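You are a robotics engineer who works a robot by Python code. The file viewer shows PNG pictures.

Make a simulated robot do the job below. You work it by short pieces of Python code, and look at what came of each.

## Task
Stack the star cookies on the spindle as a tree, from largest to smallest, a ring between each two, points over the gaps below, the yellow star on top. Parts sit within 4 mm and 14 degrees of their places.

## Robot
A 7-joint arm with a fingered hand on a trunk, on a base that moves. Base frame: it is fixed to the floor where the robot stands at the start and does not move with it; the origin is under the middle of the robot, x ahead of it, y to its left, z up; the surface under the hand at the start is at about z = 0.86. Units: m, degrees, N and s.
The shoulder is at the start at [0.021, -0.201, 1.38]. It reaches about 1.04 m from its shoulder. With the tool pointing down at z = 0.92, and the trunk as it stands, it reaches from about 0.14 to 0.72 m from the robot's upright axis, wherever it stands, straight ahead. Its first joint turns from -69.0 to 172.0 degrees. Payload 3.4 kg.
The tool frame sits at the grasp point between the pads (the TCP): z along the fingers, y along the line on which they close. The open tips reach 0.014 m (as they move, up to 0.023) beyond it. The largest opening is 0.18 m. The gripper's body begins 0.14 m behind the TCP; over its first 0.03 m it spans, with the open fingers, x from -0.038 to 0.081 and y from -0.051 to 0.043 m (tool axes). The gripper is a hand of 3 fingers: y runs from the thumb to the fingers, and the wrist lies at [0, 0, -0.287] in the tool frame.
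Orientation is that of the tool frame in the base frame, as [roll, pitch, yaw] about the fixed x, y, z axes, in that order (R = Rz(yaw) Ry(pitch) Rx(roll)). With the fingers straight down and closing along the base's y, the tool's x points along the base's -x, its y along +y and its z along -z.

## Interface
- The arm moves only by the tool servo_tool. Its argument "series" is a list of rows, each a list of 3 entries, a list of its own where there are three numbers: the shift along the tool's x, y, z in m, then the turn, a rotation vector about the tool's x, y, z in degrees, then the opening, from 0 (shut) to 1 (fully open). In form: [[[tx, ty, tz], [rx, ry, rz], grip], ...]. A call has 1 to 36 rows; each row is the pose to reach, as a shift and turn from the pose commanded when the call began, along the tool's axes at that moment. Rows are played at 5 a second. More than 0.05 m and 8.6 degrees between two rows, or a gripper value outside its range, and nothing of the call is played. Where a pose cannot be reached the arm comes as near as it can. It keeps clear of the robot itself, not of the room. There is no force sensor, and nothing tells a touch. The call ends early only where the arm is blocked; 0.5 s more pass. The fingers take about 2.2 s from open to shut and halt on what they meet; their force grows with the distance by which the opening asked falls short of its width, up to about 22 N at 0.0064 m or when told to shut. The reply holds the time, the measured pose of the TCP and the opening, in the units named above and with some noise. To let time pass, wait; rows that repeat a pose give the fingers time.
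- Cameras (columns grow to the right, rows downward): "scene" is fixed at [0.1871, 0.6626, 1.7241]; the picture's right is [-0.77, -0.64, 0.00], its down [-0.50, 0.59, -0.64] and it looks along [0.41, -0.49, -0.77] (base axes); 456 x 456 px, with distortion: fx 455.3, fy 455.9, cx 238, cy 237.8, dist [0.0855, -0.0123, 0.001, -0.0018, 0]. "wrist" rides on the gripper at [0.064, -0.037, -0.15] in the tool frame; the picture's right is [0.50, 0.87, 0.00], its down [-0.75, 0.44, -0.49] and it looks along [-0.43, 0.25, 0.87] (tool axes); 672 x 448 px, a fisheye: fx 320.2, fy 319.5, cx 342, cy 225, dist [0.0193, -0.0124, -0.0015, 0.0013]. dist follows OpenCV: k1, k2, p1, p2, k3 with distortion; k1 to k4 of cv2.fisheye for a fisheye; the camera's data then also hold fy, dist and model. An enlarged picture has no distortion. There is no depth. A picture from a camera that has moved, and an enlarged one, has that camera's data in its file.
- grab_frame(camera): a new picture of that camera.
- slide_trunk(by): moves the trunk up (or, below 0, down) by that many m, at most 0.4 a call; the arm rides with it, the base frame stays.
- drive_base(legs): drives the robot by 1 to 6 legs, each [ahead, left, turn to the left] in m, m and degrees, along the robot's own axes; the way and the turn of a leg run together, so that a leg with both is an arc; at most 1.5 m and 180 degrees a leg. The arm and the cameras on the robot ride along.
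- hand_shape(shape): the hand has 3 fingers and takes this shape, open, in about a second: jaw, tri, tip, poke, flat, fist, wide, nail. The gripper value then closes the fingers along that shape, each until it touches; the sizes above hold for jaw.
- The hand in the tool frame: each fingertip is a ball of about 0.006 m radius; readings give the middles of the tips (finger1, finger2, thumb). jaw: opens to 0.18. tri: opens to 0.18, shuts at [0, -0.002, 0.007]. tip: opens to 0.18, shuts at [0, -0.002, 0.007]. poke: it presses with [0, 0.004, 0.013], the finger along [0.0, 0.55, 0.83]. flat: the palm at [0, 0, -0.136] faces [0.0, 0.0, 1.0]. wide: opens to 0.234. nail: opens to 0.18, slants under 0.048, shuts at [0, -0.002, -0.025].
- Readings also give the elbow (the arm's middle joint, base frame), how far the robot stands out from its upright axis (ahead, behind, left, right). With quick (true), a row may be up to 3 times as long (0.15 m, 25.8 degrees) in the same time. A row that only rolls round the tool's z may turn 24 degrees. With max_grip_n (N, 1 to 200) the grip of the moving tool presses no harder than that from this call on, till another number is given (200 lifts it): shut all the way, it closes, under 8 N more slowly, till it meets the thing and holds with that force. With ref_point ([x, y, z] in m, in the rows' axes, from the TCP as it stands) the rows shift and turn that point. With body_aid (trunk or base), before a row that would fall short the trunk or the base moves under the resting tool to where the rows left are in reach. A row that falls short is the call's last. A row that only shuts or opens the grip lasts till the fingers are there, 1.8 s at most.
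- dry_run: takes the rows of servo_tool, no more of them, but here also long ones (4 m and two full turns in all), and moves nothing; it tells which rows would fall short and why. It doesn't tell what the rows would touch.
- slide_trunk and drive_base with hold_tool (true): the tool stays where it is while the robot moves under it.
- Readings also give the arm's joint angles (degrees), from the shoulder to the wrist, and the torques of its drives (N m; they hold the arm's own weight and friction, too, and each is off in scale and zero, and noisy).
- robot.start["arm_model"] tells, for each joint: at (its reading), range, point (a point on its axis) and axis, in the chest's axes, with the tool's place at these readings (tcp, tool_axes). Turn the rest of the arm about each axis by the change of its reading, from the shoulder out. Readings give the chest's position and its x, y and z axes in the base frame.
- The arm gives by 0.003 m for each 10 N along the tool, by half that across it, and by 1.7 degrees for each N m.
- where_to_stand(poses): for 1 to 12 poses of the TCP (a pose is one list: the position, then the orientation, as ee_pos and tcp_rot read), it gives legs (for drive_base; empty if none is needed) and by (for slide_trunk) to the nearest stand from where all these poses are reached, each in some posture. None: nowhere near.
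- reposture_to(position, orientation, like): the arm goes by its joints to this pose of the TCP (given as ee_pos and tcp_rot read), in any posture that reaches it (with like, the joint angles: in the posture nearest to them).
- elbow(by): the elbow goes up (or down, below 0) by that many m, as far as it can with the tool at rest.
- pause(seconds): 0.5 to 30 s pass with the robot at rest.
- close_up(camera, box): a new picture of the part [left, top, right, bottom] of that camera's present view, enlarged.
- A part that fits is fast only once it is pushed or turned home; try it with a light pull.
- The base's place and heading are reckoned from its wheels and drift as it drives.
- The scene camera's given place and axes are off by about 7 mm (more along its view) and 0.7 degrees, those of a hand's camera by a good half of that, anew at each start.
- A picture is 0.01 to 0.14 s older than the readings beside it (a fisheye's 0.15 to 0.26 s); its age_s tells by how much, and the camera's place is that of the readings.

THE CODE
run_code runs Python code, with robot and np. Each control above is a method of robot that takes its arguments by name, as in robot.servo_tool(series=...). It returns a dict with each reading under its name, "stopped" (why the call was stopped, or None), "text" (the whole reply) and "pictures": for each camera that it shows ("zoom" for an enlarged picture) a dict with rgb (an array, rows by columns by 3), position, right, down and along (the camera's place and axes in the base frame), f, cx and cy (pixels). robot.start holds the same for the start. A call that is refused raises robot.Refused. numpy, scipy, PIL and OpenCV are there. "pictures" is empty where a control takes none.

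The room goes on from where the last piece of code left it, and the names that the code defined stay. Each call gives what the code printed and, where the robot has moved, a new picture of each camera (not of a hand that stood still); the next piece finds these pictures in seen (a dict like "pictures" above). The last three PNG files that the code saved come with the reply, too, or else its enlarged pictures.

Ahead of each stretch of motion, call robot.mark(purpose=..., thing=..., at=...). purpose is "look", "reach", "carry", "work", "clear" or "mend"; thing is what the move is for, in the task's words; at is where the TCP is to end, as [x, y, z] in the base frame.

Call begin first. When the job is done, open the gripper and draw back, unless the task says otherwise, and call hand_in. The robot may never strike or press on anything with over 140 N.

Request:
begin()

```text
The code runs in /workdir/runs/start0.
clock: 0.0
ee_pos: [0.4736, -0.3214, 1.1149]
tcp_rot: [179.9, -0.2, 180.0]
finger_gap: 0.1798
shape: jaw
fingertips: [[0.0827, 0.0486, 0.0076], [-0.0833, 0.0477, 0.0067], [0.0002, -0.0967, 0.007]]
joint angles: [87.8, 69.2, -82.9, 124.3, 91.9, -94.7, -34.9]
joint torques: [15.47, -0.14, 8.51, 0.5, -0.66, -0.06, 0.34]
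elbow: [0.186, -0.5494, 1.3797]
trunk travel left (down, up): [-0.486, 0.057]
robot x, y, heading: [0.0023, -0.0012, -0.1]
stands out: [0.565, 0.256, 0.237, 0.631]
chest position: [0.0025, -0.007, 1.3805]
chest axes: [[1.0, 0.0, -0.004], [0.0, 1.0, 0.0053], [0.004, -0.0053, 1.0]]
at 0 s; pictures: scene, wrist
```

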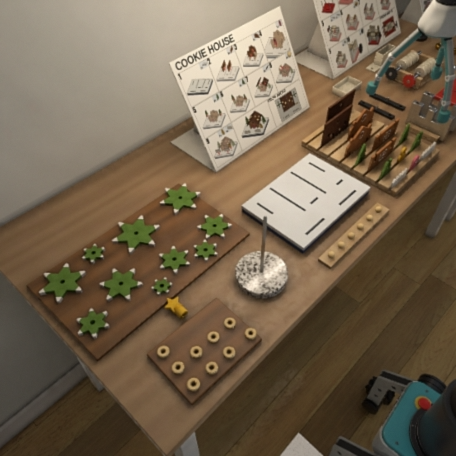

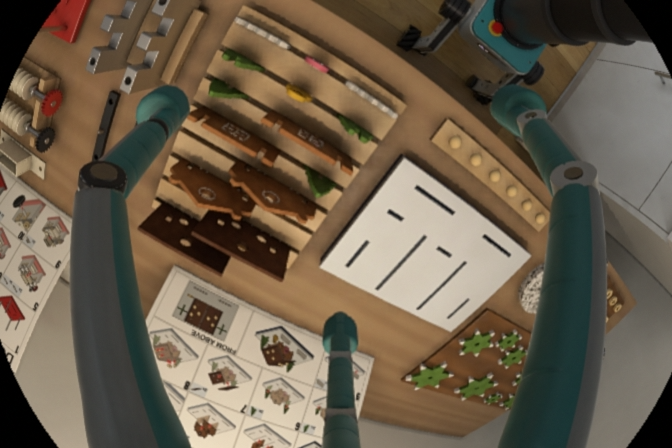

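```python
import json
for k,v in robot.start.items():
    if k not in ('pictures','text'): print(k, v)
for c,p in robot.start['pictures'].items():
    print(c,{k:v for k,v in p.items() if k!='rgb'})
from PIL import Image
def sv(p,name,scale=1):
    im=Image.fromarray(p['rgb'] if isinstance(p,dict) else p)
    if scale!=1: im=im.resize((int(im.width*scale),int(im.height*scale)),Image.BICUBIC)
    im.save(name)
Z={}
for n,b in dict(a=[20,170,240,390],b=[130,270,280,420],c=[200,195,320,315]).items():
    r=robot.close_up(camera='scene',box=b)
    Z[n]=r['pictures']['zoom']
    print({k:v for k,v in Z[n].items() if k!='rgb'},Z[n]['rgb'].shape)
    sv(Z[n],f'z{n}.png')
```

```text
stopped None
clock 0.0
ee_pos [0.4736, -0.3214, 1.1149]
tcp_rot [179.9, -0.2, 180.0]
finger_gap 0.1798
shape jaw
fingertips [[0.0827, 0.0486, 0.0076], [-0.0833, 0.0477, 0.0067], [0.0002, -0.0967, 0.007]]
joint angles [87.8, 69.2, -82.9, 124.3, 91.9, -94.7, -34.9]
joint torques [15.47, -0.14, 8.51, 0.5, -0.66, -0.06, 0.34]
elbow [0.186, -0.5494, 1.3797]
trunk travel left (down, up) [-0.486, 0.057]
robot x, y, heading [0.0023, -0.0012, -0.1]
stands out [0.565, 0.256, 0.237, 0.631]
chest position [0.0025, -0.007, 1.3805]
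chest axes [[1.0, 0.0, -0.004], [0.0, 1.0, 0.0053], [0.004, -0.0053, 1.0]]
arm_model {'at': [87.79, 69.24, -82.93, 124.31, 91.89, -94.68, -34.89], 'range': [[-66.0, 170.0], [-23.0, 147.0], [-147.0, 147.0], [2.0, 144.0], [-164.0, 164.0], [-115.0, 115.0], [-172.0, 172.0]], 'point': [[0.017, -0.1187, 0.0012], [0.017, -0.1937, 0.0016], [0.0579, -0.3016, 0.0007], [0.1832, -0.5422, 0.0014], [0.2742, -0.4676, 0.0114], [0.4663, -0.308, 0.0306], [0.4666, -0.3085, -0.0244]], 'axis': [[0.0, -1.0, 0.0053], [-0.0364, -0.0053, -0.9993], [0.3542, -0.9351, -0.008], [-0.0789, -0.0384, 0.9961], [0.57, 0.8181, 0.0767], [0.82, -0.5722, 0.0098], [0.0052, -0.0096, -0.9999]], 'slides': [False, False, False, False, False, False, False], 'tcp': [0.4678, -0.3108, -0.2566], 'tool_axes': [[-1.0, 0.0003, -0.0052], [0.0004, 1.0, -0.0096], [0.0052, -0.0096, -0.9999]]}
scene {'position': array([0.1871, 0.6626, 1.7241]), 'right': array([-0.7653, -0.6437,  0.    ]), 'down': array([-0.4954,  0.5889, -0.6386]), 'along': array([ 0.4111, -0.4887, -0.7695]), 'f': 455.3, 'cx': 238.0, 'cy': 237.8, 'fy': 455.9, 'dist': array([ 0.0855, -0.0123,  0.001 , -0.0018,  0.    ]), 'model': 'radial', 'age_s': 0.085}
wrist {'position': array([ 0.4082, -0.3595,  1.2655]), 'right': array([-4.982e-01,  8.671e-01,  4.000e-04]), 'down': array([0.7556, 0.434 , 0.4905]), 'along': array([ 0.4251,  0.2446, -0.8714]), 'f': 320.2, 'cx': 342.0, 'cy': 225.0, 'fy': 319.5, 'dist': array([ 0.0193, -0.0124, -0.0015,  0.0013]), 'model': 'fisheye', 'age_s': 0.193}
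{'position': array([0.1871, 0.6626, 1.7241]), 'right': array([-0.7653, -0.6437,  0.    ]), 'down': array([-0.4954,  0.5889, -0.6386]), 'along': array([ 0.4111, -0.4887, -0.7695]), 'f': 951.9, 'cx': 448.8, 'cy': 141.2, 'age_s': 0.085} (456, 456, 3)
{'position': array([0.1871, 0.6626, 1.7241]), 'right': array([-0.7653, -0.6437,  0.    ]), 'down': array([-0.4954,  0.5889, -0.6386]), 'along': array([ 0.4111, -0.4887, -0.7695]), 'f': 1390.7, 'cx': 327.6, 'cy': -94.8, 'age_s': 0.085} (456, 456, 3)
{'position': array([0.1871, 0.6626, 1.7241]), 'right': array([-0.7653, -0.6437,  0.    ]), 'down': array([-0.4954,  0.5889, -0.6386]), 'along': array([ 0.4111, -0.4887, -0.7695]), 'f': 1732.5, 'cx': 144.4, 'cy': 163.0, 'age_s': 0.085} (456, 456, 3)
at 0 s; pictures: za.png, zb.png, zc.png
```

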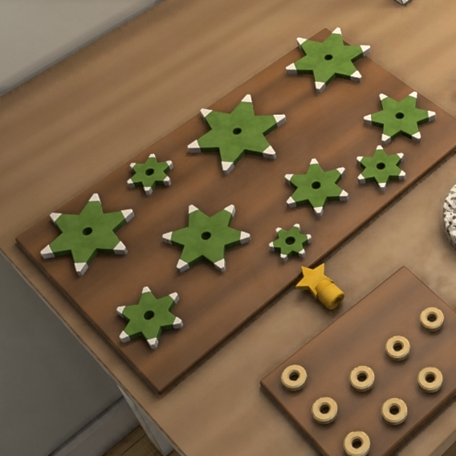

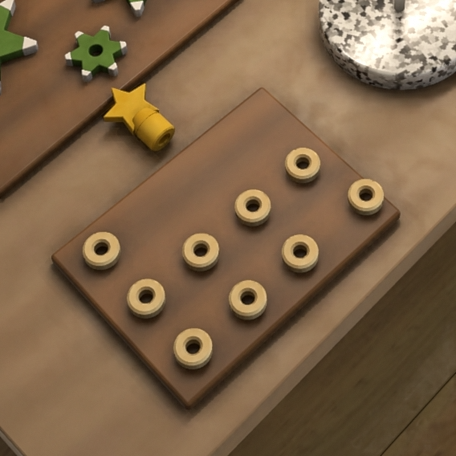

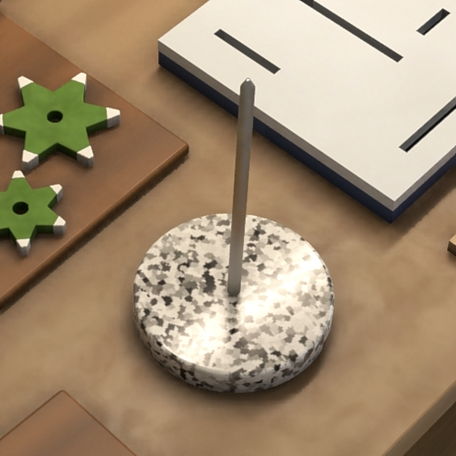

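```python
def cu(cam,b):
    r=robot.close_up(camera=cam,box=b); return r['pictures']['zoom']
Z['y']=cu('scene',[140,268,216,344]); sv(Z['y'],'z1.png',2)
Z['s1']=cu('scene',[30,235,150,355]); sv(Z['s1'],'z2.png',2)
Z['s2']=cu('scene',[105,170,240,305]); sv(Z['s2'],'z3.png',2)
```

```text
at 0 s; pictures: z1.png, z2.png, z3.png
```

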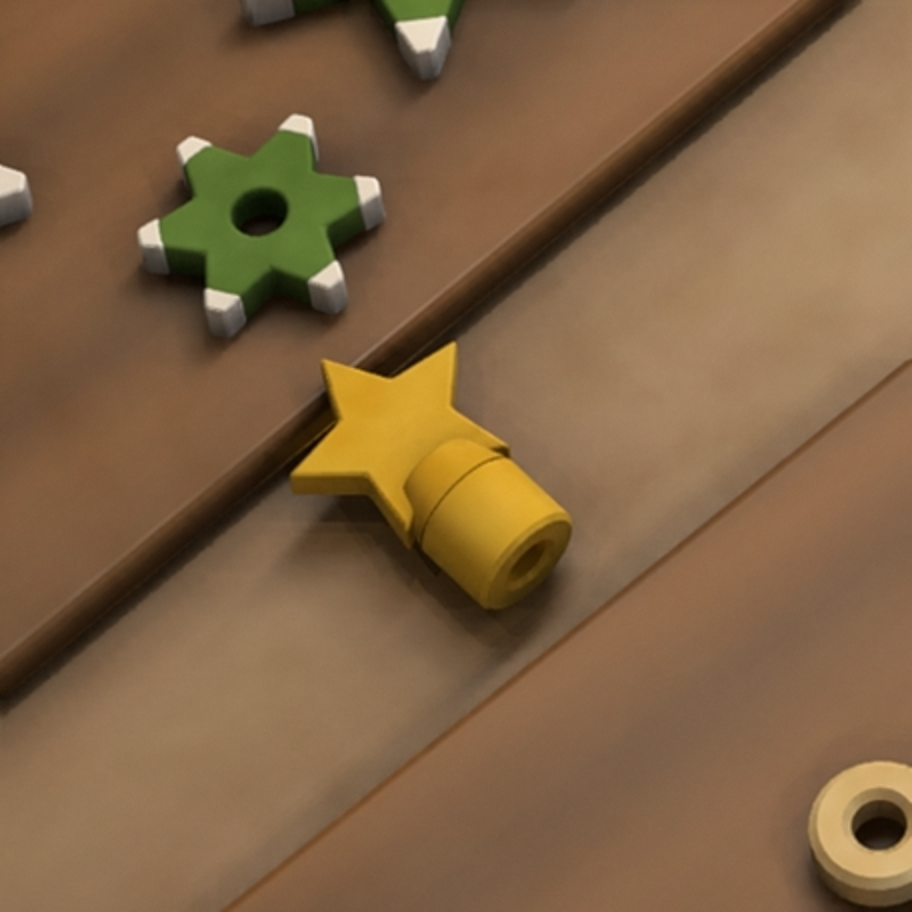

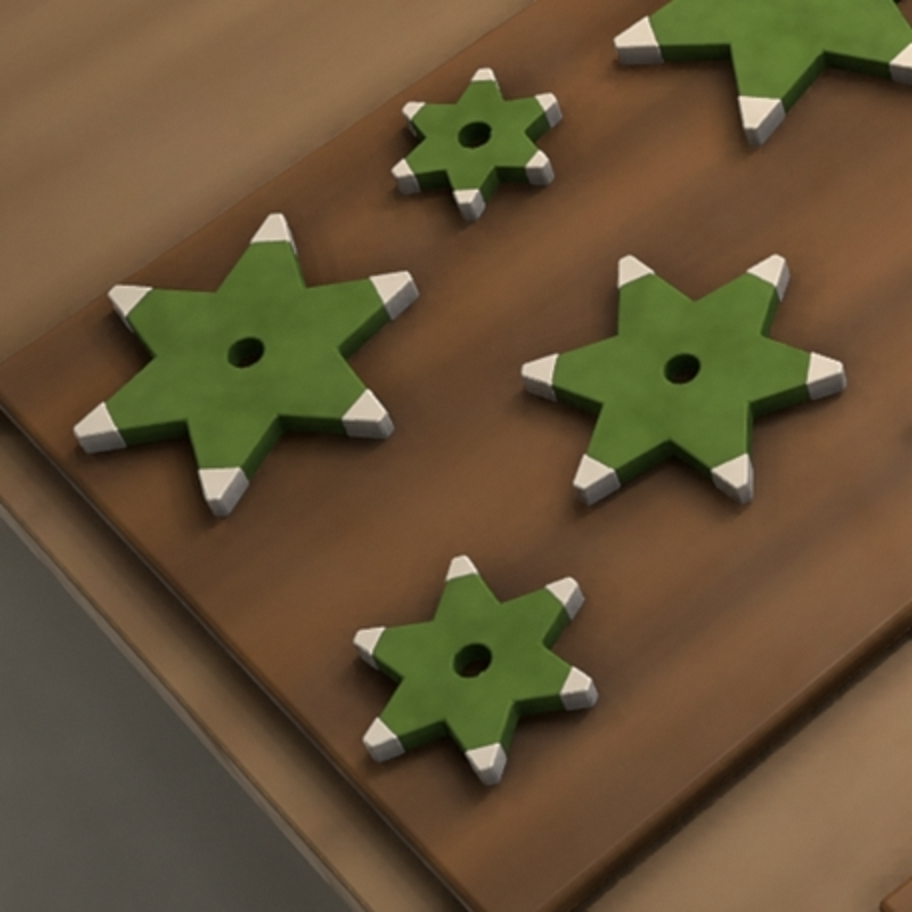

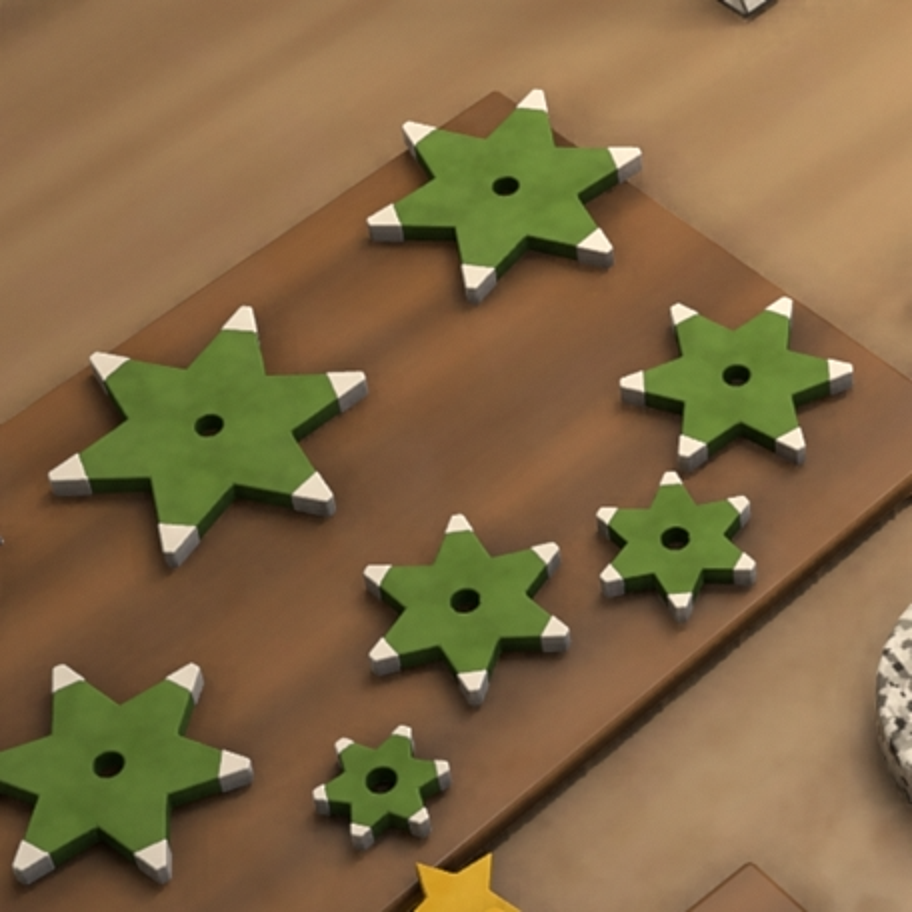

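```python
import cv2
from scipy.spatial.transform import Rotation as Rot
def camR(p): return np.array([p['right'],p['down'],p['along']],float).T
def proj(p,X):
    X=np.asarray(X,float); c=(X-p['position'])@camR(p)
    x=c[...,0]/c[...,2]; y=c[...,1]/c[...,2]
    m=p.get('model')
    if m=='radial':
        k1,k2,p1,p2,k3=p['dist']; r2=x*x+y*y; s=1+k1*r2+k2*r2**2+k3*r2**3
        x,y=x*s+2*p1*x*y+p2*(r2+2*x*x), y*s+p1*(r2+2*y*y)+2*p2*x*y
    elif m=='fisheye':
        k=p['dist']; r=np.hypot(c[...,0],c[...,1])+1e-12; t=np.arctan2(r,c[...,2]); td=t*(1+k[0]*t**2+k[1]*t**4+k[2]*t**6+k[3]*t**8)
        x=c[...,0]/r*td; y=c[...,1]/r*td
    return np.stack([p['f']*x+p['cx'],p.get('fy',p['f'])*y+p['cy']],-1)
def ray(p,uv):
    uv=np.asarray(uv,float); x=(uv[...,0]-p['cx'])/p['f']; y=(uv[...,1]-p['cy'])/p.get('fy',p['f'])
    m=p.get('model')
    if m=='radial':
        k1,k2,p1,p2,k3=p['dist']; x0,y0=x,y
        for _ in range(20):
            r2=x*x+y*y; s=1+k1*r2+k2*r2**2+k3*r2**3
            x,y=(x0-2*p1*x*y-p2*(r2+2*x*x))/s,(y0-p1*(r2+2*y*y)-2*p2*x*y)/s
        d=np.stack([x,y,np.ones_like(x)],-1)
    elif m=='fisheye':
        k=p['dist']; td=np.hypot(x,y)+1e-12; t=td
        for _ in range(20): t=td/(1+k[0]*t**2+k[1]*t**4+k[2]*t**6+k[3]*t**8)
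        d=np.stack([x/td*np.sin(t),y/td*np.sin(t),np.cos(t)],-1)
    else: d=np.stack([x,y,np.ones_like(x)],-1)
    d=d@camR(p).T
    return d/np.linalg.norm(d,axis=-1,keepdims=True)
def onz(p,uv,z):
    d=ray(p,uv); t=(z-p['position'][2])/d[...,2]
    return p['position']+d*np.asarray(t)[...,None]
def ortho(p,c,half,z,res):
    # image up = +x, image left = +y
    n=int(round(2*half/res)); a=(np.arange(n)-(n-1)/2)*res
    X=np.stack([c[0]-a[:,None]+0*a[None,:],c[1]-a[None,:]+0*a[:,None],np.full((n,n),z)],-1)
    uv=proj(p,X).astype(np.float32)
    return cv2.remap(p['rgb'],uv[...,0],uv[...,1],cv2.INTER_CUBIC)
S0=robot.start['pictures']['scene']; W0=robot.start['pictures']['wrist']
spx=[(63,282),(93,253),(135,233),(181,197),(121,284),(93,322),(161,286),(174,258),(205,250),(213,226)]
rpx=[(163,351),(178,367),(194,384),(196,351),(212,368),(214,337),(229,352),(230,323),(251,333)]
for u in spx: print('star',u,onz(S0,u,0.88).round(4))
for u in rpx: print('ring',u,onz(S0,u,0.88).round(4))
print('spindle foot',onz(Z['c'],(234,293),0.88), 'yellow',onz(S0,(177,307),0.87))
sv(ortho(Z['a'],[0.62,0.3],0.25,0.88,0.0005),'o1.png')
sv(ortho(S0,[0.55,0.15],0.45,0.86,0.001),'o2.png')
sv(ortho(W0,[0.55,0.15],0.45,0.86,0.001),'o3.png')
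```

```text
star (63, 282) [0.8515 0.4707 0.88  ]
star (93, 253) [0.8663 0.3782 0.88  ]
star (135, 233) [0.8383 0.2752 0.88  ]
star (181, 197) [0.8398 0.1165 0.88  ]
star (121, 284) [0.7505 0.3939 0.88  ]
star (93, 322) [0.7219 0.492  0.88  ]
star (161, 286) [0.6792 0.3414 0.88  ]
star (174, 258) [0.7125 0.2685 0.88  ]
star (205, 250) [0.6735 0.2051 0.88  ]
star (213, 226) [0.7094 0.1373 0.88  ]
ring (163, 351) [0.5643 0.4452 0.88  ]
ring (178, 367) [0.5179 0.4496 0.88  ]
ring (194, 384) [0.471  0.4539 0.88  ]
ring (196, 351) [0.514  0.4035 0.88  ]
ring (212, 368) [0.466 0.409 0.88 ]
ring (214, 337) [0.5069 0.3581 0.88  ]
ring (229, 352) [0.4623 0.363  0.88  ]
ring (230, 323) [0.5027 0.3131 0.88  ]
ring (251, 333) [0.4549 0.3028 0.88  ]
spindle foot [0.53236168 0.16920212 0.88      ] yellow [0.61936532 0.35303004 0.87      ]
at 0 s; pictures: o1.png, o2.png, o3.png
```

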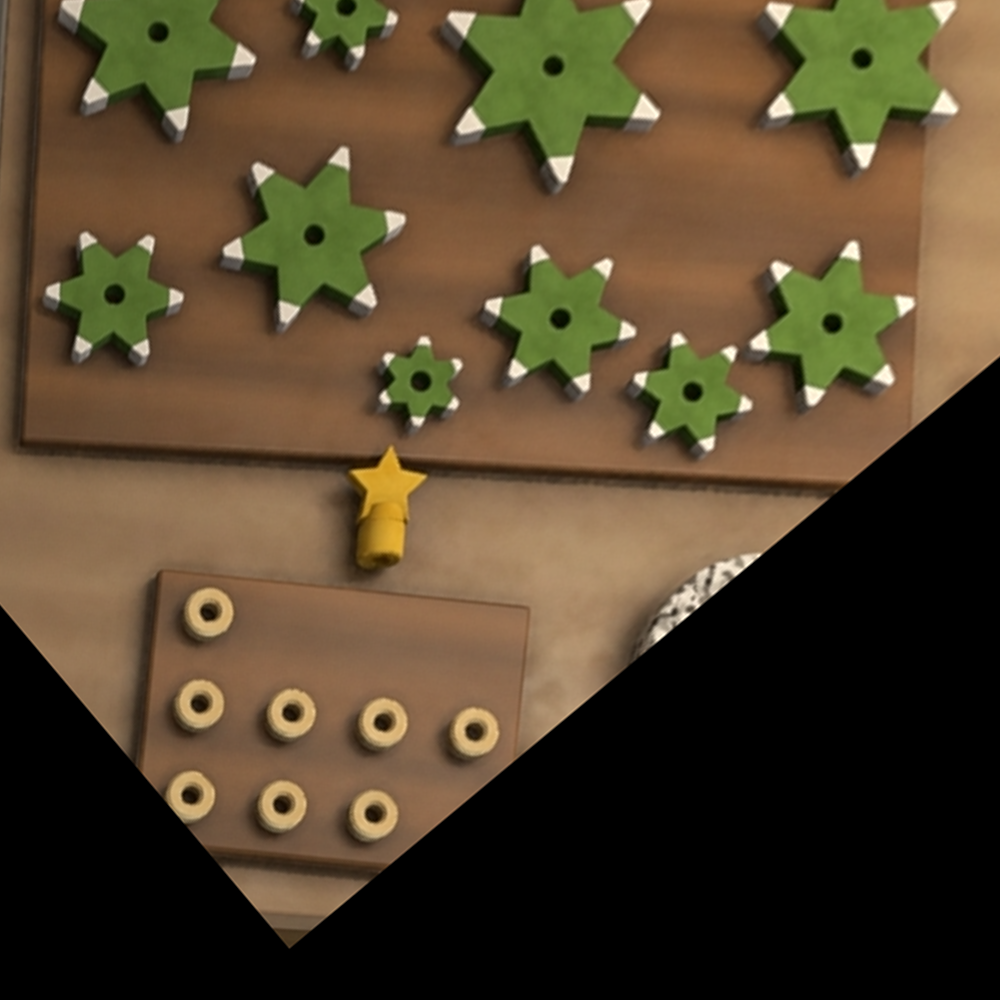

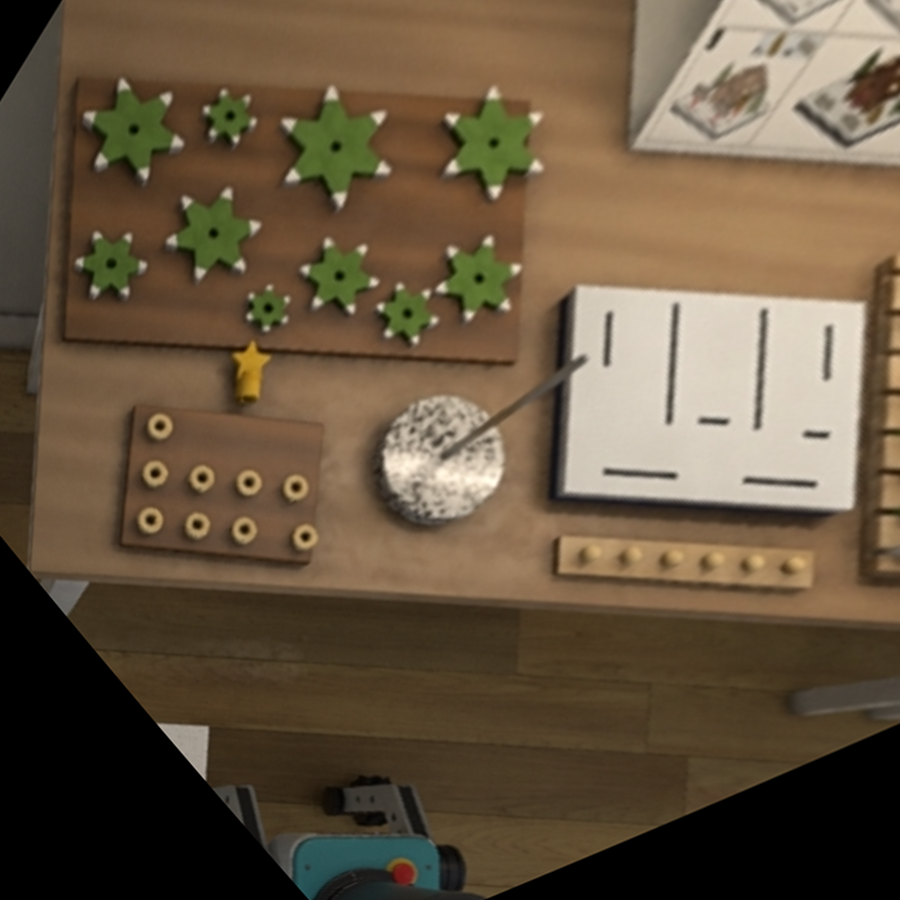

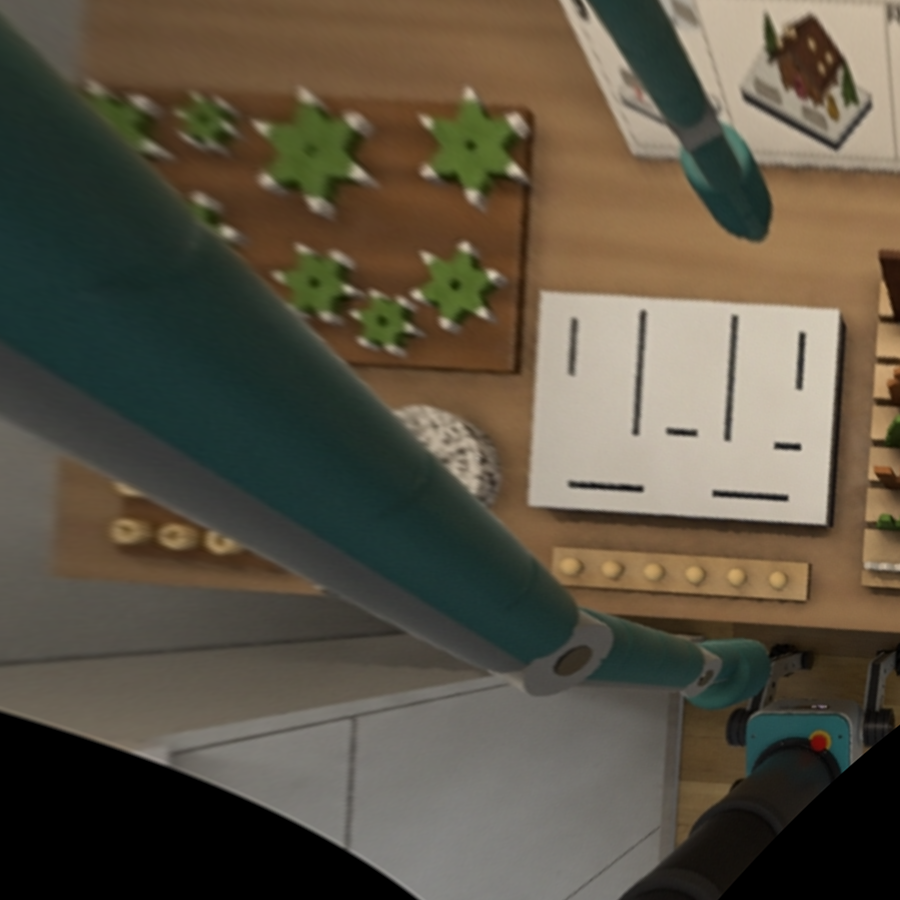

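```python
Z['f1']=cu('scene',[228,228,456,456]); sv(Z['f1'],'z1.png',2)
Z['f2']=cu('wrist',[380,0,672,292]); sv(Z['f2'],'z2.png',2)
Z['f3']=cu('scene',[0,228,228,456]); sv(Z['f3'],'z3.png',2)
print({k:v for k,v in Z['f2'].items() if k!='rgb'},Z['f2']['rgb'].shape)
```

```text
{'position': array([ 0.4082, -0.3595,  1.2655]), 'right': array([-4.982e-01,  8.671e-01,  4.000e-04]), 'down': array([0.7556, 0.434 , 0.4905]), 'along': array([ 0.4251,  0.2446, -0.8714]), 'f': 270.1, 'cx': 92.7, 'cy': 579.0, 'age_s': 0.193} (672, 672, 3)
at 0 s; pictures: z1.png, z2.png, z3.png
```

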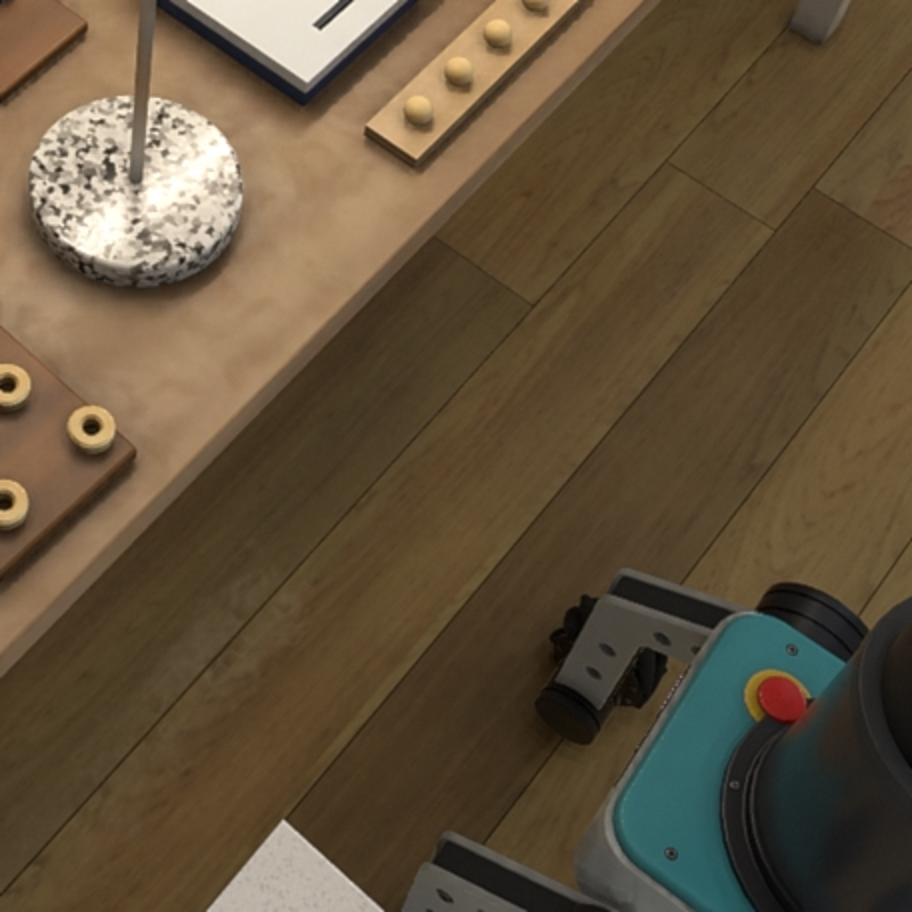

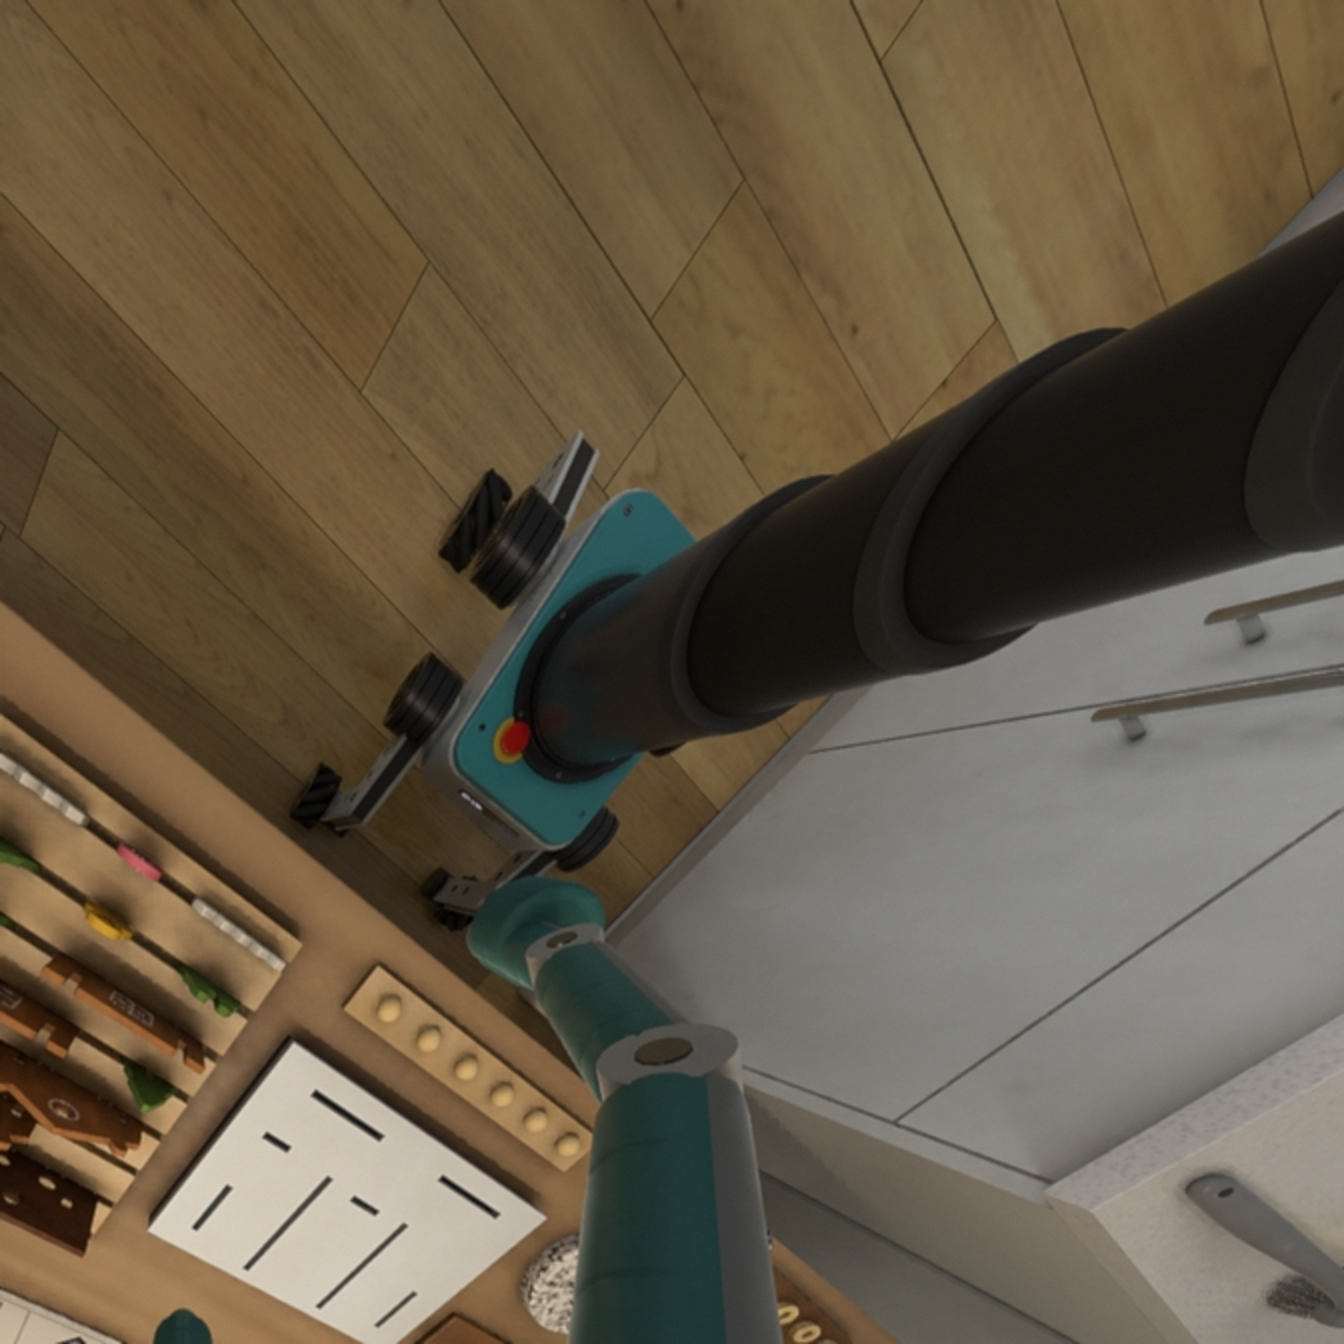

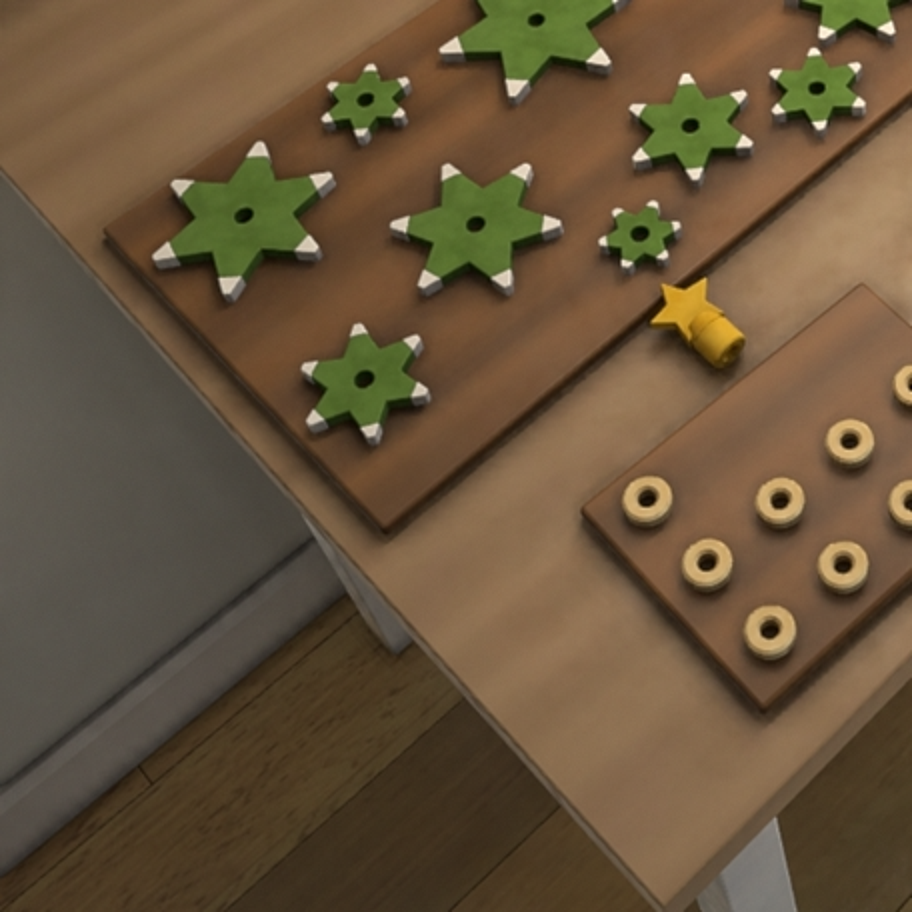

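```python
def tri(obs):
    A=np.zeros((3,3)); b=np.zeros(3); L=[]
    for p,uv in obs:
        d=ray(p,uv); M=np.eye(3)-np.outer(d,d); A+=M; b+=M@p['position']; L.append((M,p['position']))
    X=np.linalg.solve(A,b)
    return X,[float(np.linalg.norm(M@(X-o))) for M,o in L]
h=lambda u:(np.array(u,float)+0.5)/2-0.5
print('cab corner',tri([(Z['f1'],h((284,820))),(Z['f2'],h((1046,1192)))]))
print('estop',tri([(Z['f1'],h((781,697))),(Z['f2'],h((514,739)))]))
print('strip corner',tri([(Z['f1'],h((417,160))),(Z['f2'],h((567,1170)))]))
print('strip corner',tri([(Z['f1'],h((366,125))),(Z['f2'],h((544,1218)))]))
for u in [(1046,1192),(1340,1045)]: print('cab top',onz(Z['f2'],h(u),0.9))
for u in [(610,930),(717,808),(835,695)]: print('cab floor',onz(Z['f2'],h(u),0.0))
for u in [(0,600),(520,995)]: print('table edge',onz(Z['f2'],h(u),0.86))
for u in [(0,660),(640,0)]: print('table edge',onz(Z['f1'],h(u),0.86))
print('table corner',onz(Z['f3'],h((665,905)),0.86))
print('wheels',onz(Z['f2'],h((310,800)),0.04),onz(Z['f2'],h((440,900)),0.04),onz(Z['f2'],h((470,520)),0.04), onz(Z['f2'],h((582,432)),0.2))
print('wheel scene',onz(Z['f1'],h((565,715)),0.08),onz(Z['f1'],h((580,610)),0.05),onz(Z['f1'],h((620,572)),0.2))
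print('leg',onz(Z['f1'],h((815,35)),0.0),onz(Z['f3'],h((398,645)),0.0))
foot=onz(Z['c'],(234,293),0.88)
d=ray(Z['c'],(248,79)); t=np.dot(foot[:2]-Z['c']['position'][:2],d[:2])/np.dot(d[:2],d[:2]); print('tip',Z['c']['position']+t*d,foot)
Z['sp']=cu('scene',[225,208,301,284]); sv(Z['sp'],'z1.png',2)
Z['r']=cu('scene',[160,320,236,396]); sv(Z['r'],'z2.png',2)
Z['w1']=cu('wrist',[380,230,600,440]); sv(Z['w1'],'z3.png',1.5)
```

```text
cab corner (array([0.26559026, 0.39732118, 0.88115212]), [0.004481872643446513, 0.0044818726434465665])
estop (array([ 0.08926739, -0.05684769,  0.39527716]), [0.003715788080371626, 0.0037157880803716263])
strip corner (array([0.43799918, 0.04258073, 0.86204169]), [0.01230786408612486, 0.012307864086124557])
strip corner (array([0.47555983, 0.0483672 , 0.87570197]), [0.01723594543820733, 0.017235945438207407])
cab top [0.26846661 0.35906503 0.9       ]
cab top [0.10861295 0.39353899 0.9       ]
cab floor [0.07305399 0.51082687 0.        ]
cab floor [-0.18234373  0.50827882  0.        ]
cab floor [-0.39693246  0.53602755  0.        ]
table edge [ 0.35388922 -0.50729876  0.86      ]
table edge [ 0.36376954 -0.10118425  0.86      ]
table edge [0.41789279 0.41845239 0.86      ]
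table edge [ 0.38677725 -0.15099086  0.86      ]
table corner [0.42845602 0.56873395 0.86      ]
wheels [ 0.21282851 -0.19999015  0.04      ] [0.21891284 0.1333767  0.04      ] [-0.20838028 -0.20100912  0.04      ] [-0.25750086 -0.15296343  0.2       ]
wheel scene [ 0.20990529 -0.08719681  0.08      ] [ 0.24920865 -0.19659674  0.05      ] [ 0.23422126 -0.1720458   0.2       ]
leg [ 0.39530587 -1.04703822  0.        ] [1.02891156 0.47599446 0.        ]
tip [0.53263938 0.16939667 1.06867459] [0.53236168 0.16920212 0.88      ]
at 0 s; pictures: z1.png, z2.png, z3.png
```

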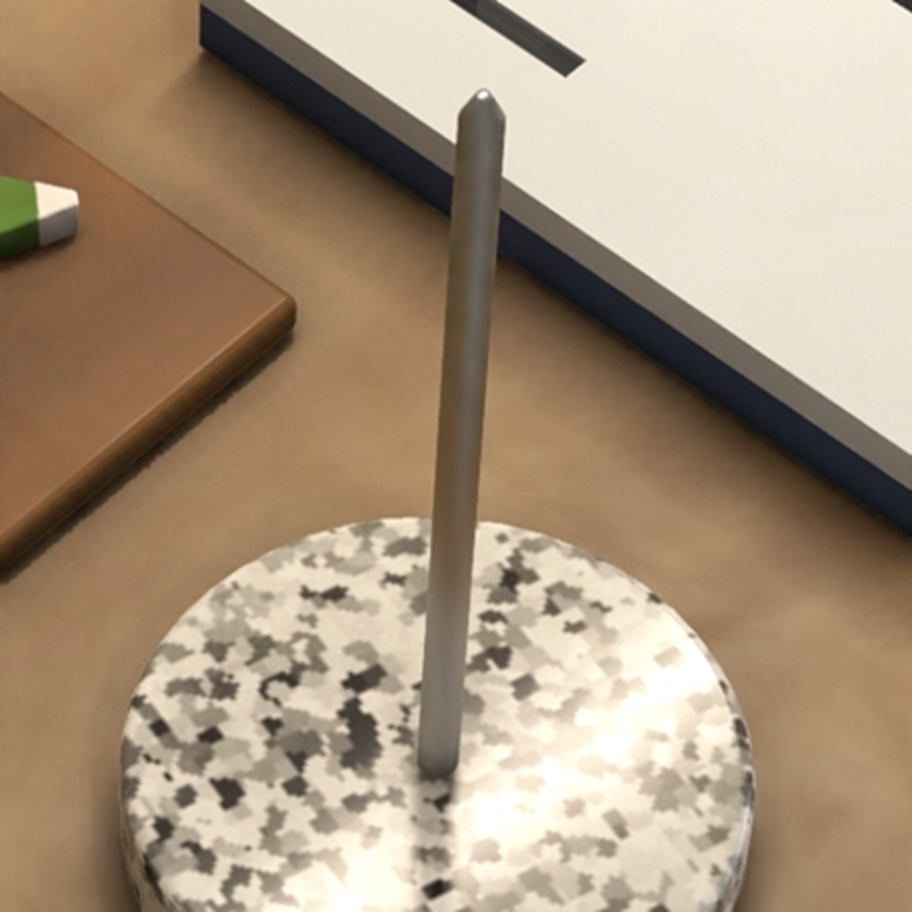

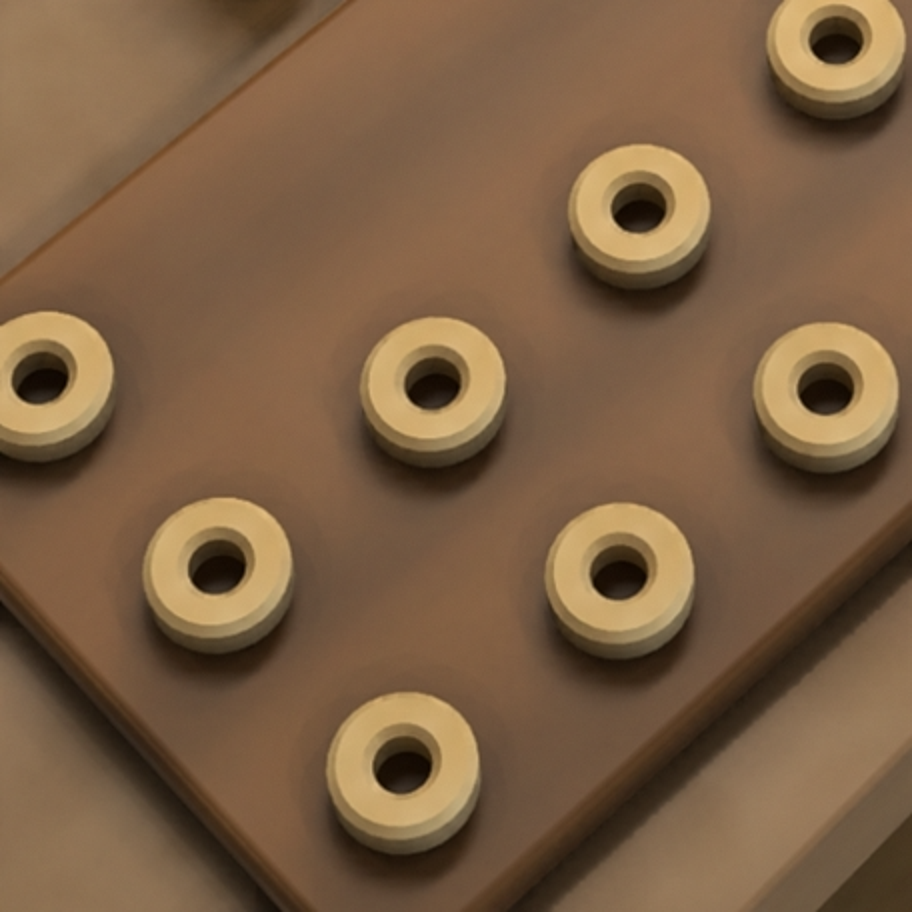

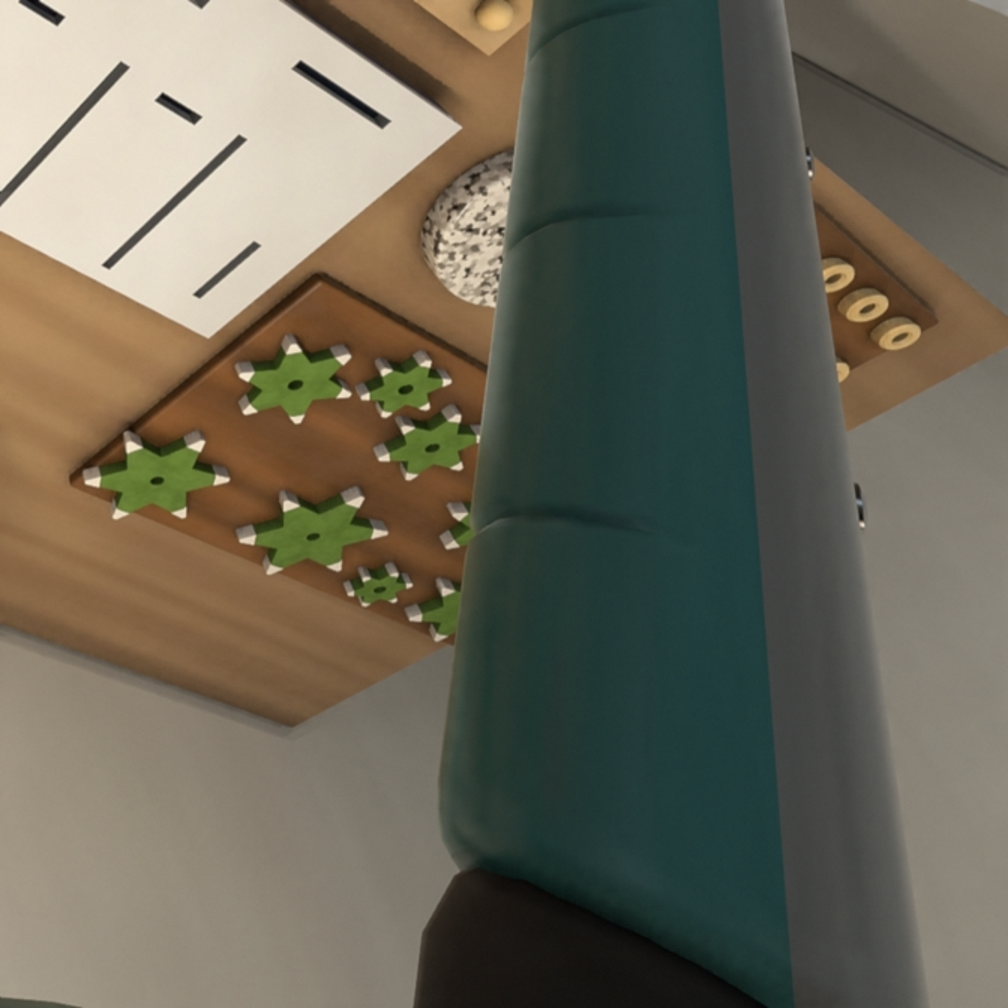

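```python
AM=robot.start['arm_model']
q0=np.array(AM['at']); QR=np.array(AM['range']); PT=np.array(AM['point']); AX=np.array(AM['axis']); AX/=np.linalg.norm(AX,axis=1)[:,None]
T0p=np.array(AM['tcp']); T0R=np.array(AM['tool_axes']).T
def rodr(a,t):
    K=np.array([[0,-a[2],a[1]],[a[2],0,-a[0]],[-a[1],a[0],0]]); return np.eye(3)+np.sin(t)*K+(1-np.cos(t))*K@K
def fk(q,full=False):
    R=np.eye(3); t=np.zeros(3); P=[];A=[]
    for i in range(7):
        P.append(R@PT[i]+t); A.append(R@AX[i])
        Ri=rodr(AX[i],np.radians(q[i]-q0[i])); ti=PT[i]-Ri@PT[i]
        t=R@ti+t; R=R@Ri
    if full: return R@T0p+t,R@T0R,np.array(P),np.array(A)
    return R@T0p+t,R@T0R
from scipy.optimize import least_squares
def Rz(a): return Rot.from_euler('z',a,degrees=True).as_matrix()
def Rdown(yaw): return Rot.from_euler('xyz',[180,0,yaw],degrees=True).as_matrix()
def ik(p,R,base,qs=None,w=0.002):
    # base=(x,y,heading,chest z)
    Rb=Rz(base[2]); pc=Rb.T@(np.array(p)-np.array([base[0],base[1],base[3]]))-np.array([0,-0.006,0]); Rc=Rb.T@R
    mid=QR.mean(1); hw=(QR[:,1]-QR[:,0])/2
    def f(q):
        a,B=fk(q); return np.r_[(a-pc)*10,Rot.from_matrix(B@Rc.T).as_rotvec()*3,w*((q-mid)/hw)**3*5]
    s=least_squares(f,q0 if qs is None else np.clip(qs,QR[:,0]+1e-3,QR[:,1]-1e-3),bounds=(QR[:,0],QR[:,1]))
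    a,B=fk(s.x); return s.x,np.linalg.norm(a-pc)*1000,np.min(np.minimum(s.x-QR[:,0],QR[:,1]-s.x))
pts=dict(far=(0.85,0.47,0.893),far_up=(0.85,0.47,0.95),s2=(0.866,0.378,0.893),s6=(0.722,0.492,0.893),s4=(0.84,0.117,0.893),s10=(0.709,0.137,0.893),ring=(0.455,0.303,0.89),ring2=(0.47,0.454,0.89),sp_lo=(0.532,0.169,0.93),sp_hi=(0.532,0.169,1.12))
for base in [(0.25,0.03,45,1.38),(0.25,0.03,55,1.38),(0.27,0.08,30,1.38),(0.25,0.0,65,1.38),(0.25,0.03,45,1.30)]:
    sh=np.array(base[:2])+Rz(base[2])[:2,:2]@[0.02,-0.2]
    print(base,'shoulder',sh.round(3))
    for n,p in pts.items():
        q,e,m=ik(p,Rdown(180+base[2]+30),base); print('  ',n,q.round(0),round(e,1),round(m))
```

```text
(0.25, 0.03, 45, 1.38) shoulder [ 0.406 -0.097]
   far [ 72.   3. -85.  31.  78. -77. -92.] 0.0 26
   far_up [ 77.  10. -87.  44.  81. -81. -85.] 0.0 33
   s2 [ 71.  26. -88.  66.  77. -77. -79.] 0.0 38
   s6 [ 72.  10. -91.  63.  76. -78. -65.] 0.0 33
   s4 [ 56.  66. -81. 111.  69. -75. -73.] 0.0 33
   s10 [ 53.  64. -85. 128.  60. -78. -53.] 0.0 16
   ring [  69.   22. -107.  125.   60.  -82.  -12.] 0.0 19
   ring2 [  71.    6. -101.   96.   70.  -79.  -26.] 0.0 29
   sp_lo [  26.   40.  -63.  144.   45. -112.  -37.] 0.1 0
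   sp_hi [ 162.   -5. -147.  144.  164.  -20.  -72.] 9.6 0
(0.25, 0.03, 55, 1.38) shoulder [ 0.425 -0.068]
   far [ 70.  25. -85.  56.  77. -77. -89.] 0.0 38
   far_up [ 77.  29. -89.  63.  82. -80. -86.] 0.0 35
   s2 [ 68.  42. -86.  77.  77. -76. -83.] 0.0 39
   s6 [ 71.  25. -91.  75.  76. -77. -68.] 0.0 38
   s4 [ 40.  79. -68. 117.  69. -70. -80.] 0.0 27
   s10 [ 39.  75. -73. 134.  58. -75. -59.] 0.0 10
   ring [  66.   31. -105.  130.   57.  -83.  -17.] 0.0 14
   ring2 [  72.   17. -100.  103.   69.  -79.  -31.] 0.0 36
   sp_lo [  12.   40.  -48.  144.   41. -115.  -50.] 19.3 0
   sp_hi [ 163.   -4. -147.  144.  164.  -27.  -72.] 40.9 0
(0.27, 0.08, 30, 1.38) shoulder [ 0.387 -0.083]
   far [ 72.  -9. -90.  30.  78. -77. -79.] 0.0 14
   far_up [ 77.  -3. -90.  44.  81. -81. -72.] 0.0 20
   s2 [ 72.  13. -91.  65.  76. -78. -67.] 0.0 36
   s6 [ 71.  -2. -94.  65.  74. -79. -51.] 0.0 21
   s4 [ 64.  53. -88. 109.  69. -77. -63.] 0.0 35
   s10 [ 60.  53. -92. 127.  60. -80. -43.] 0.0 17
   ring [  69.   12. -111.  127.   58.  -84.    1.] 0.0 17
   ring2 [  69.   -5. -103.   98.   67.  -82.  -13.] 0.0 18
   sp_lo [  28.   33.  -70.  144.   42. -115.  -30.] 1.4 0
   sp_hi [ 162.   -7. -138.  144.  164.  -21.  -63.] 11.1 0
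(0.25, 0.0, 65, 1.38) shoulder [ 0.44  -0.066]
   far [ 69.  36. -84.  61.  78. -77. -95.] 0.0 38
   far_up [ 76.  39. -87.  67.  83. -80. -92.] 0.0 35
   s2 [ 65.  52. -83.  81.  77. -75. -90.] 0.0 40
   s6 [ 70.  35. -89.  78.  76. -77. -75.] 0.0 38
   s4 [ 17.  88. -51. 119.  71. -62. -85.] 0.0 25
   s10 [ 23.  83. -62. 136.  57. -69. -63.] 0.0 8
   ring [  64.   39. -101.  130.   57.  -83.  -24.] 0.0 14
   ring2 [ 71.  25. -98. 103.  69. -78. -39.] 0.0 37
   sp_lo [   5.   41.  -38.  144.   40. -115.  -57.] 23.6 0
   sp_hi [ 150.   35. -147.  144.  124.  -52.  -51.] 45.9 0
(0.25, 0.03, 45, 1.3) shoulder [ 0.406 -0.097]
   far [ 79.  11. -88.  47.  83. -82. -84.] 0.0 33
   far_up [ 85.  13. -91.  52.  88. -85. -81.] 0.0 30
   s2 [ 80.  30. -92.  73.  84. -81. -76.] 0.0 34
   s6 [ 81.  13. -94.  71.  84. -81. -61.] 0.0 34
   s4 [ 69.  69. -85. 117.  77. -80. -72.] 0.0 27
   s10 [ 68.  67. -89. 135.  71. -83. -51.] 0.0 9
   ring [  83.   21. -107.  131.   72.  -80.   -7.] 0.0 13
   ring2 [  83.    7. -101.  102.   80.  -79.  -23.] 0.0 30
   sp_lo [  43.   39.  -62.  144.   68. -115.  -28.] 24.4 0
   sp_hi [ 170.   11. -142.  144.  156.  -38.  -64.] 3.7 0
at 0 s; pictures: none, as the robot has not moved
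```

```python
poses=[list(p)+[180,0,-120] for p in pts.values()]
try:
    r=robot.where_to_stand(poses=poses); print(r['text'] if isinstance(r,dict) and 'text' in r else r)
except Exception as e: print(e)
print([m for m in dir(robot) if not m.startswith('_')])
```

```text
legs: [[0.3, 0.15, 0.0], [0.0, 0.0, 15.0]]
by: -0.2
['Refused', 'start']
at 0 s; pictures: scene, wrist
```

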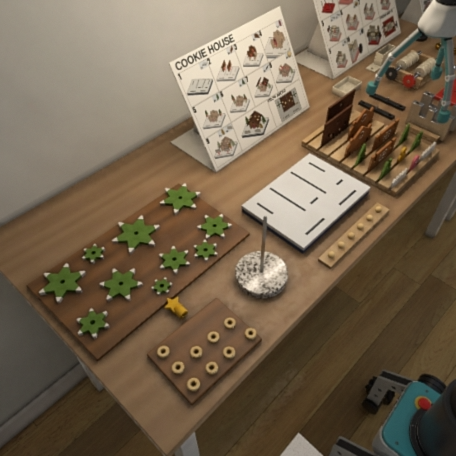

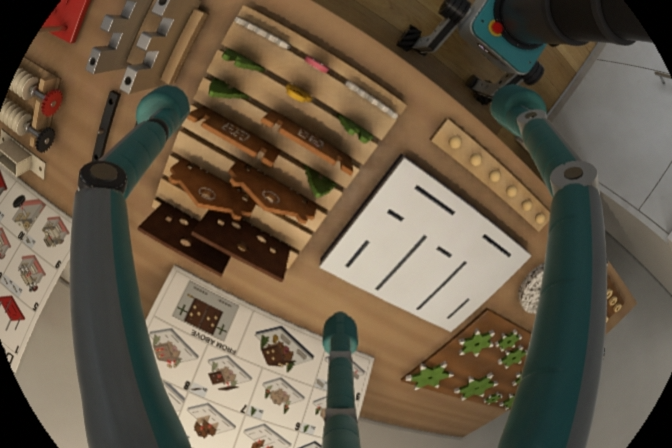

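```python
Z['h']=cu('scene',[346,0,456,110]); sv(Z['h'],'z1.png',2)
Z['h2']=cu('wrist',[290,295,400,405]); sv(Z['h2'],'z2.png',1)
Z['h3']=cu('wrist',[70,70,220,220]); sv(Z['h3'],'z3.png',1)
p=Z['f2']
for u in [(700,540),(830,478),(950,410),(1080,335),(1250,255),(720,735),(870,688),(1030,625),(1300,555)]:
    d=ray(p,h(u)); o=p['position']; t=-np.dot(o[:2],d[:2])/np.dot(d[:2],d[:2]); X=o+t*d; print(u,X.round(3),np.hypot(*X[:2]).round(3))
print('sign top',tri([(S0,(169,66)),(S0,(169,66.01))])[0] if 0 else [onz(S0,(169,66),z).round(3) for z in (1.05,1.1,1.15)], onz(S0,(214,169),0.86),onz(S0,(172,141),0.86))
```

```text
(700, 540) [-0.047 -0.074  0.553] 0.088
(830, 478) [-0.043 -0.065  0.667] 0.078
(950, 410) [-0.042 -0.064  0.739] 0.077
(1080, 335) [-0.042 -0.064  0.796] 0.077
(1250, 255) [-0.039 -0.058  0.85 ] 0.07
(720, 735) [0.055 0.048 0.594] 0.073
(870, 688) [0.048 0.043 0.724] 0.064
(1030, 625) [0.038 0.035 0.809] 0.051
(1300, 555) [0.039 0.036 0.903] 0.053
sign top [array([ 1.087, -0.113,  1.05 ]), array([ 1.02 , -0.055,  1.1  ]), array([0.953, 0.002, 1.15 ])] [ 0.86207502 -0.03499866  0.86      ] [ 1.03939667 -0.04592402  0.86      ]
at 0 s; pictures: z1.png, z2.png, z3.png
```

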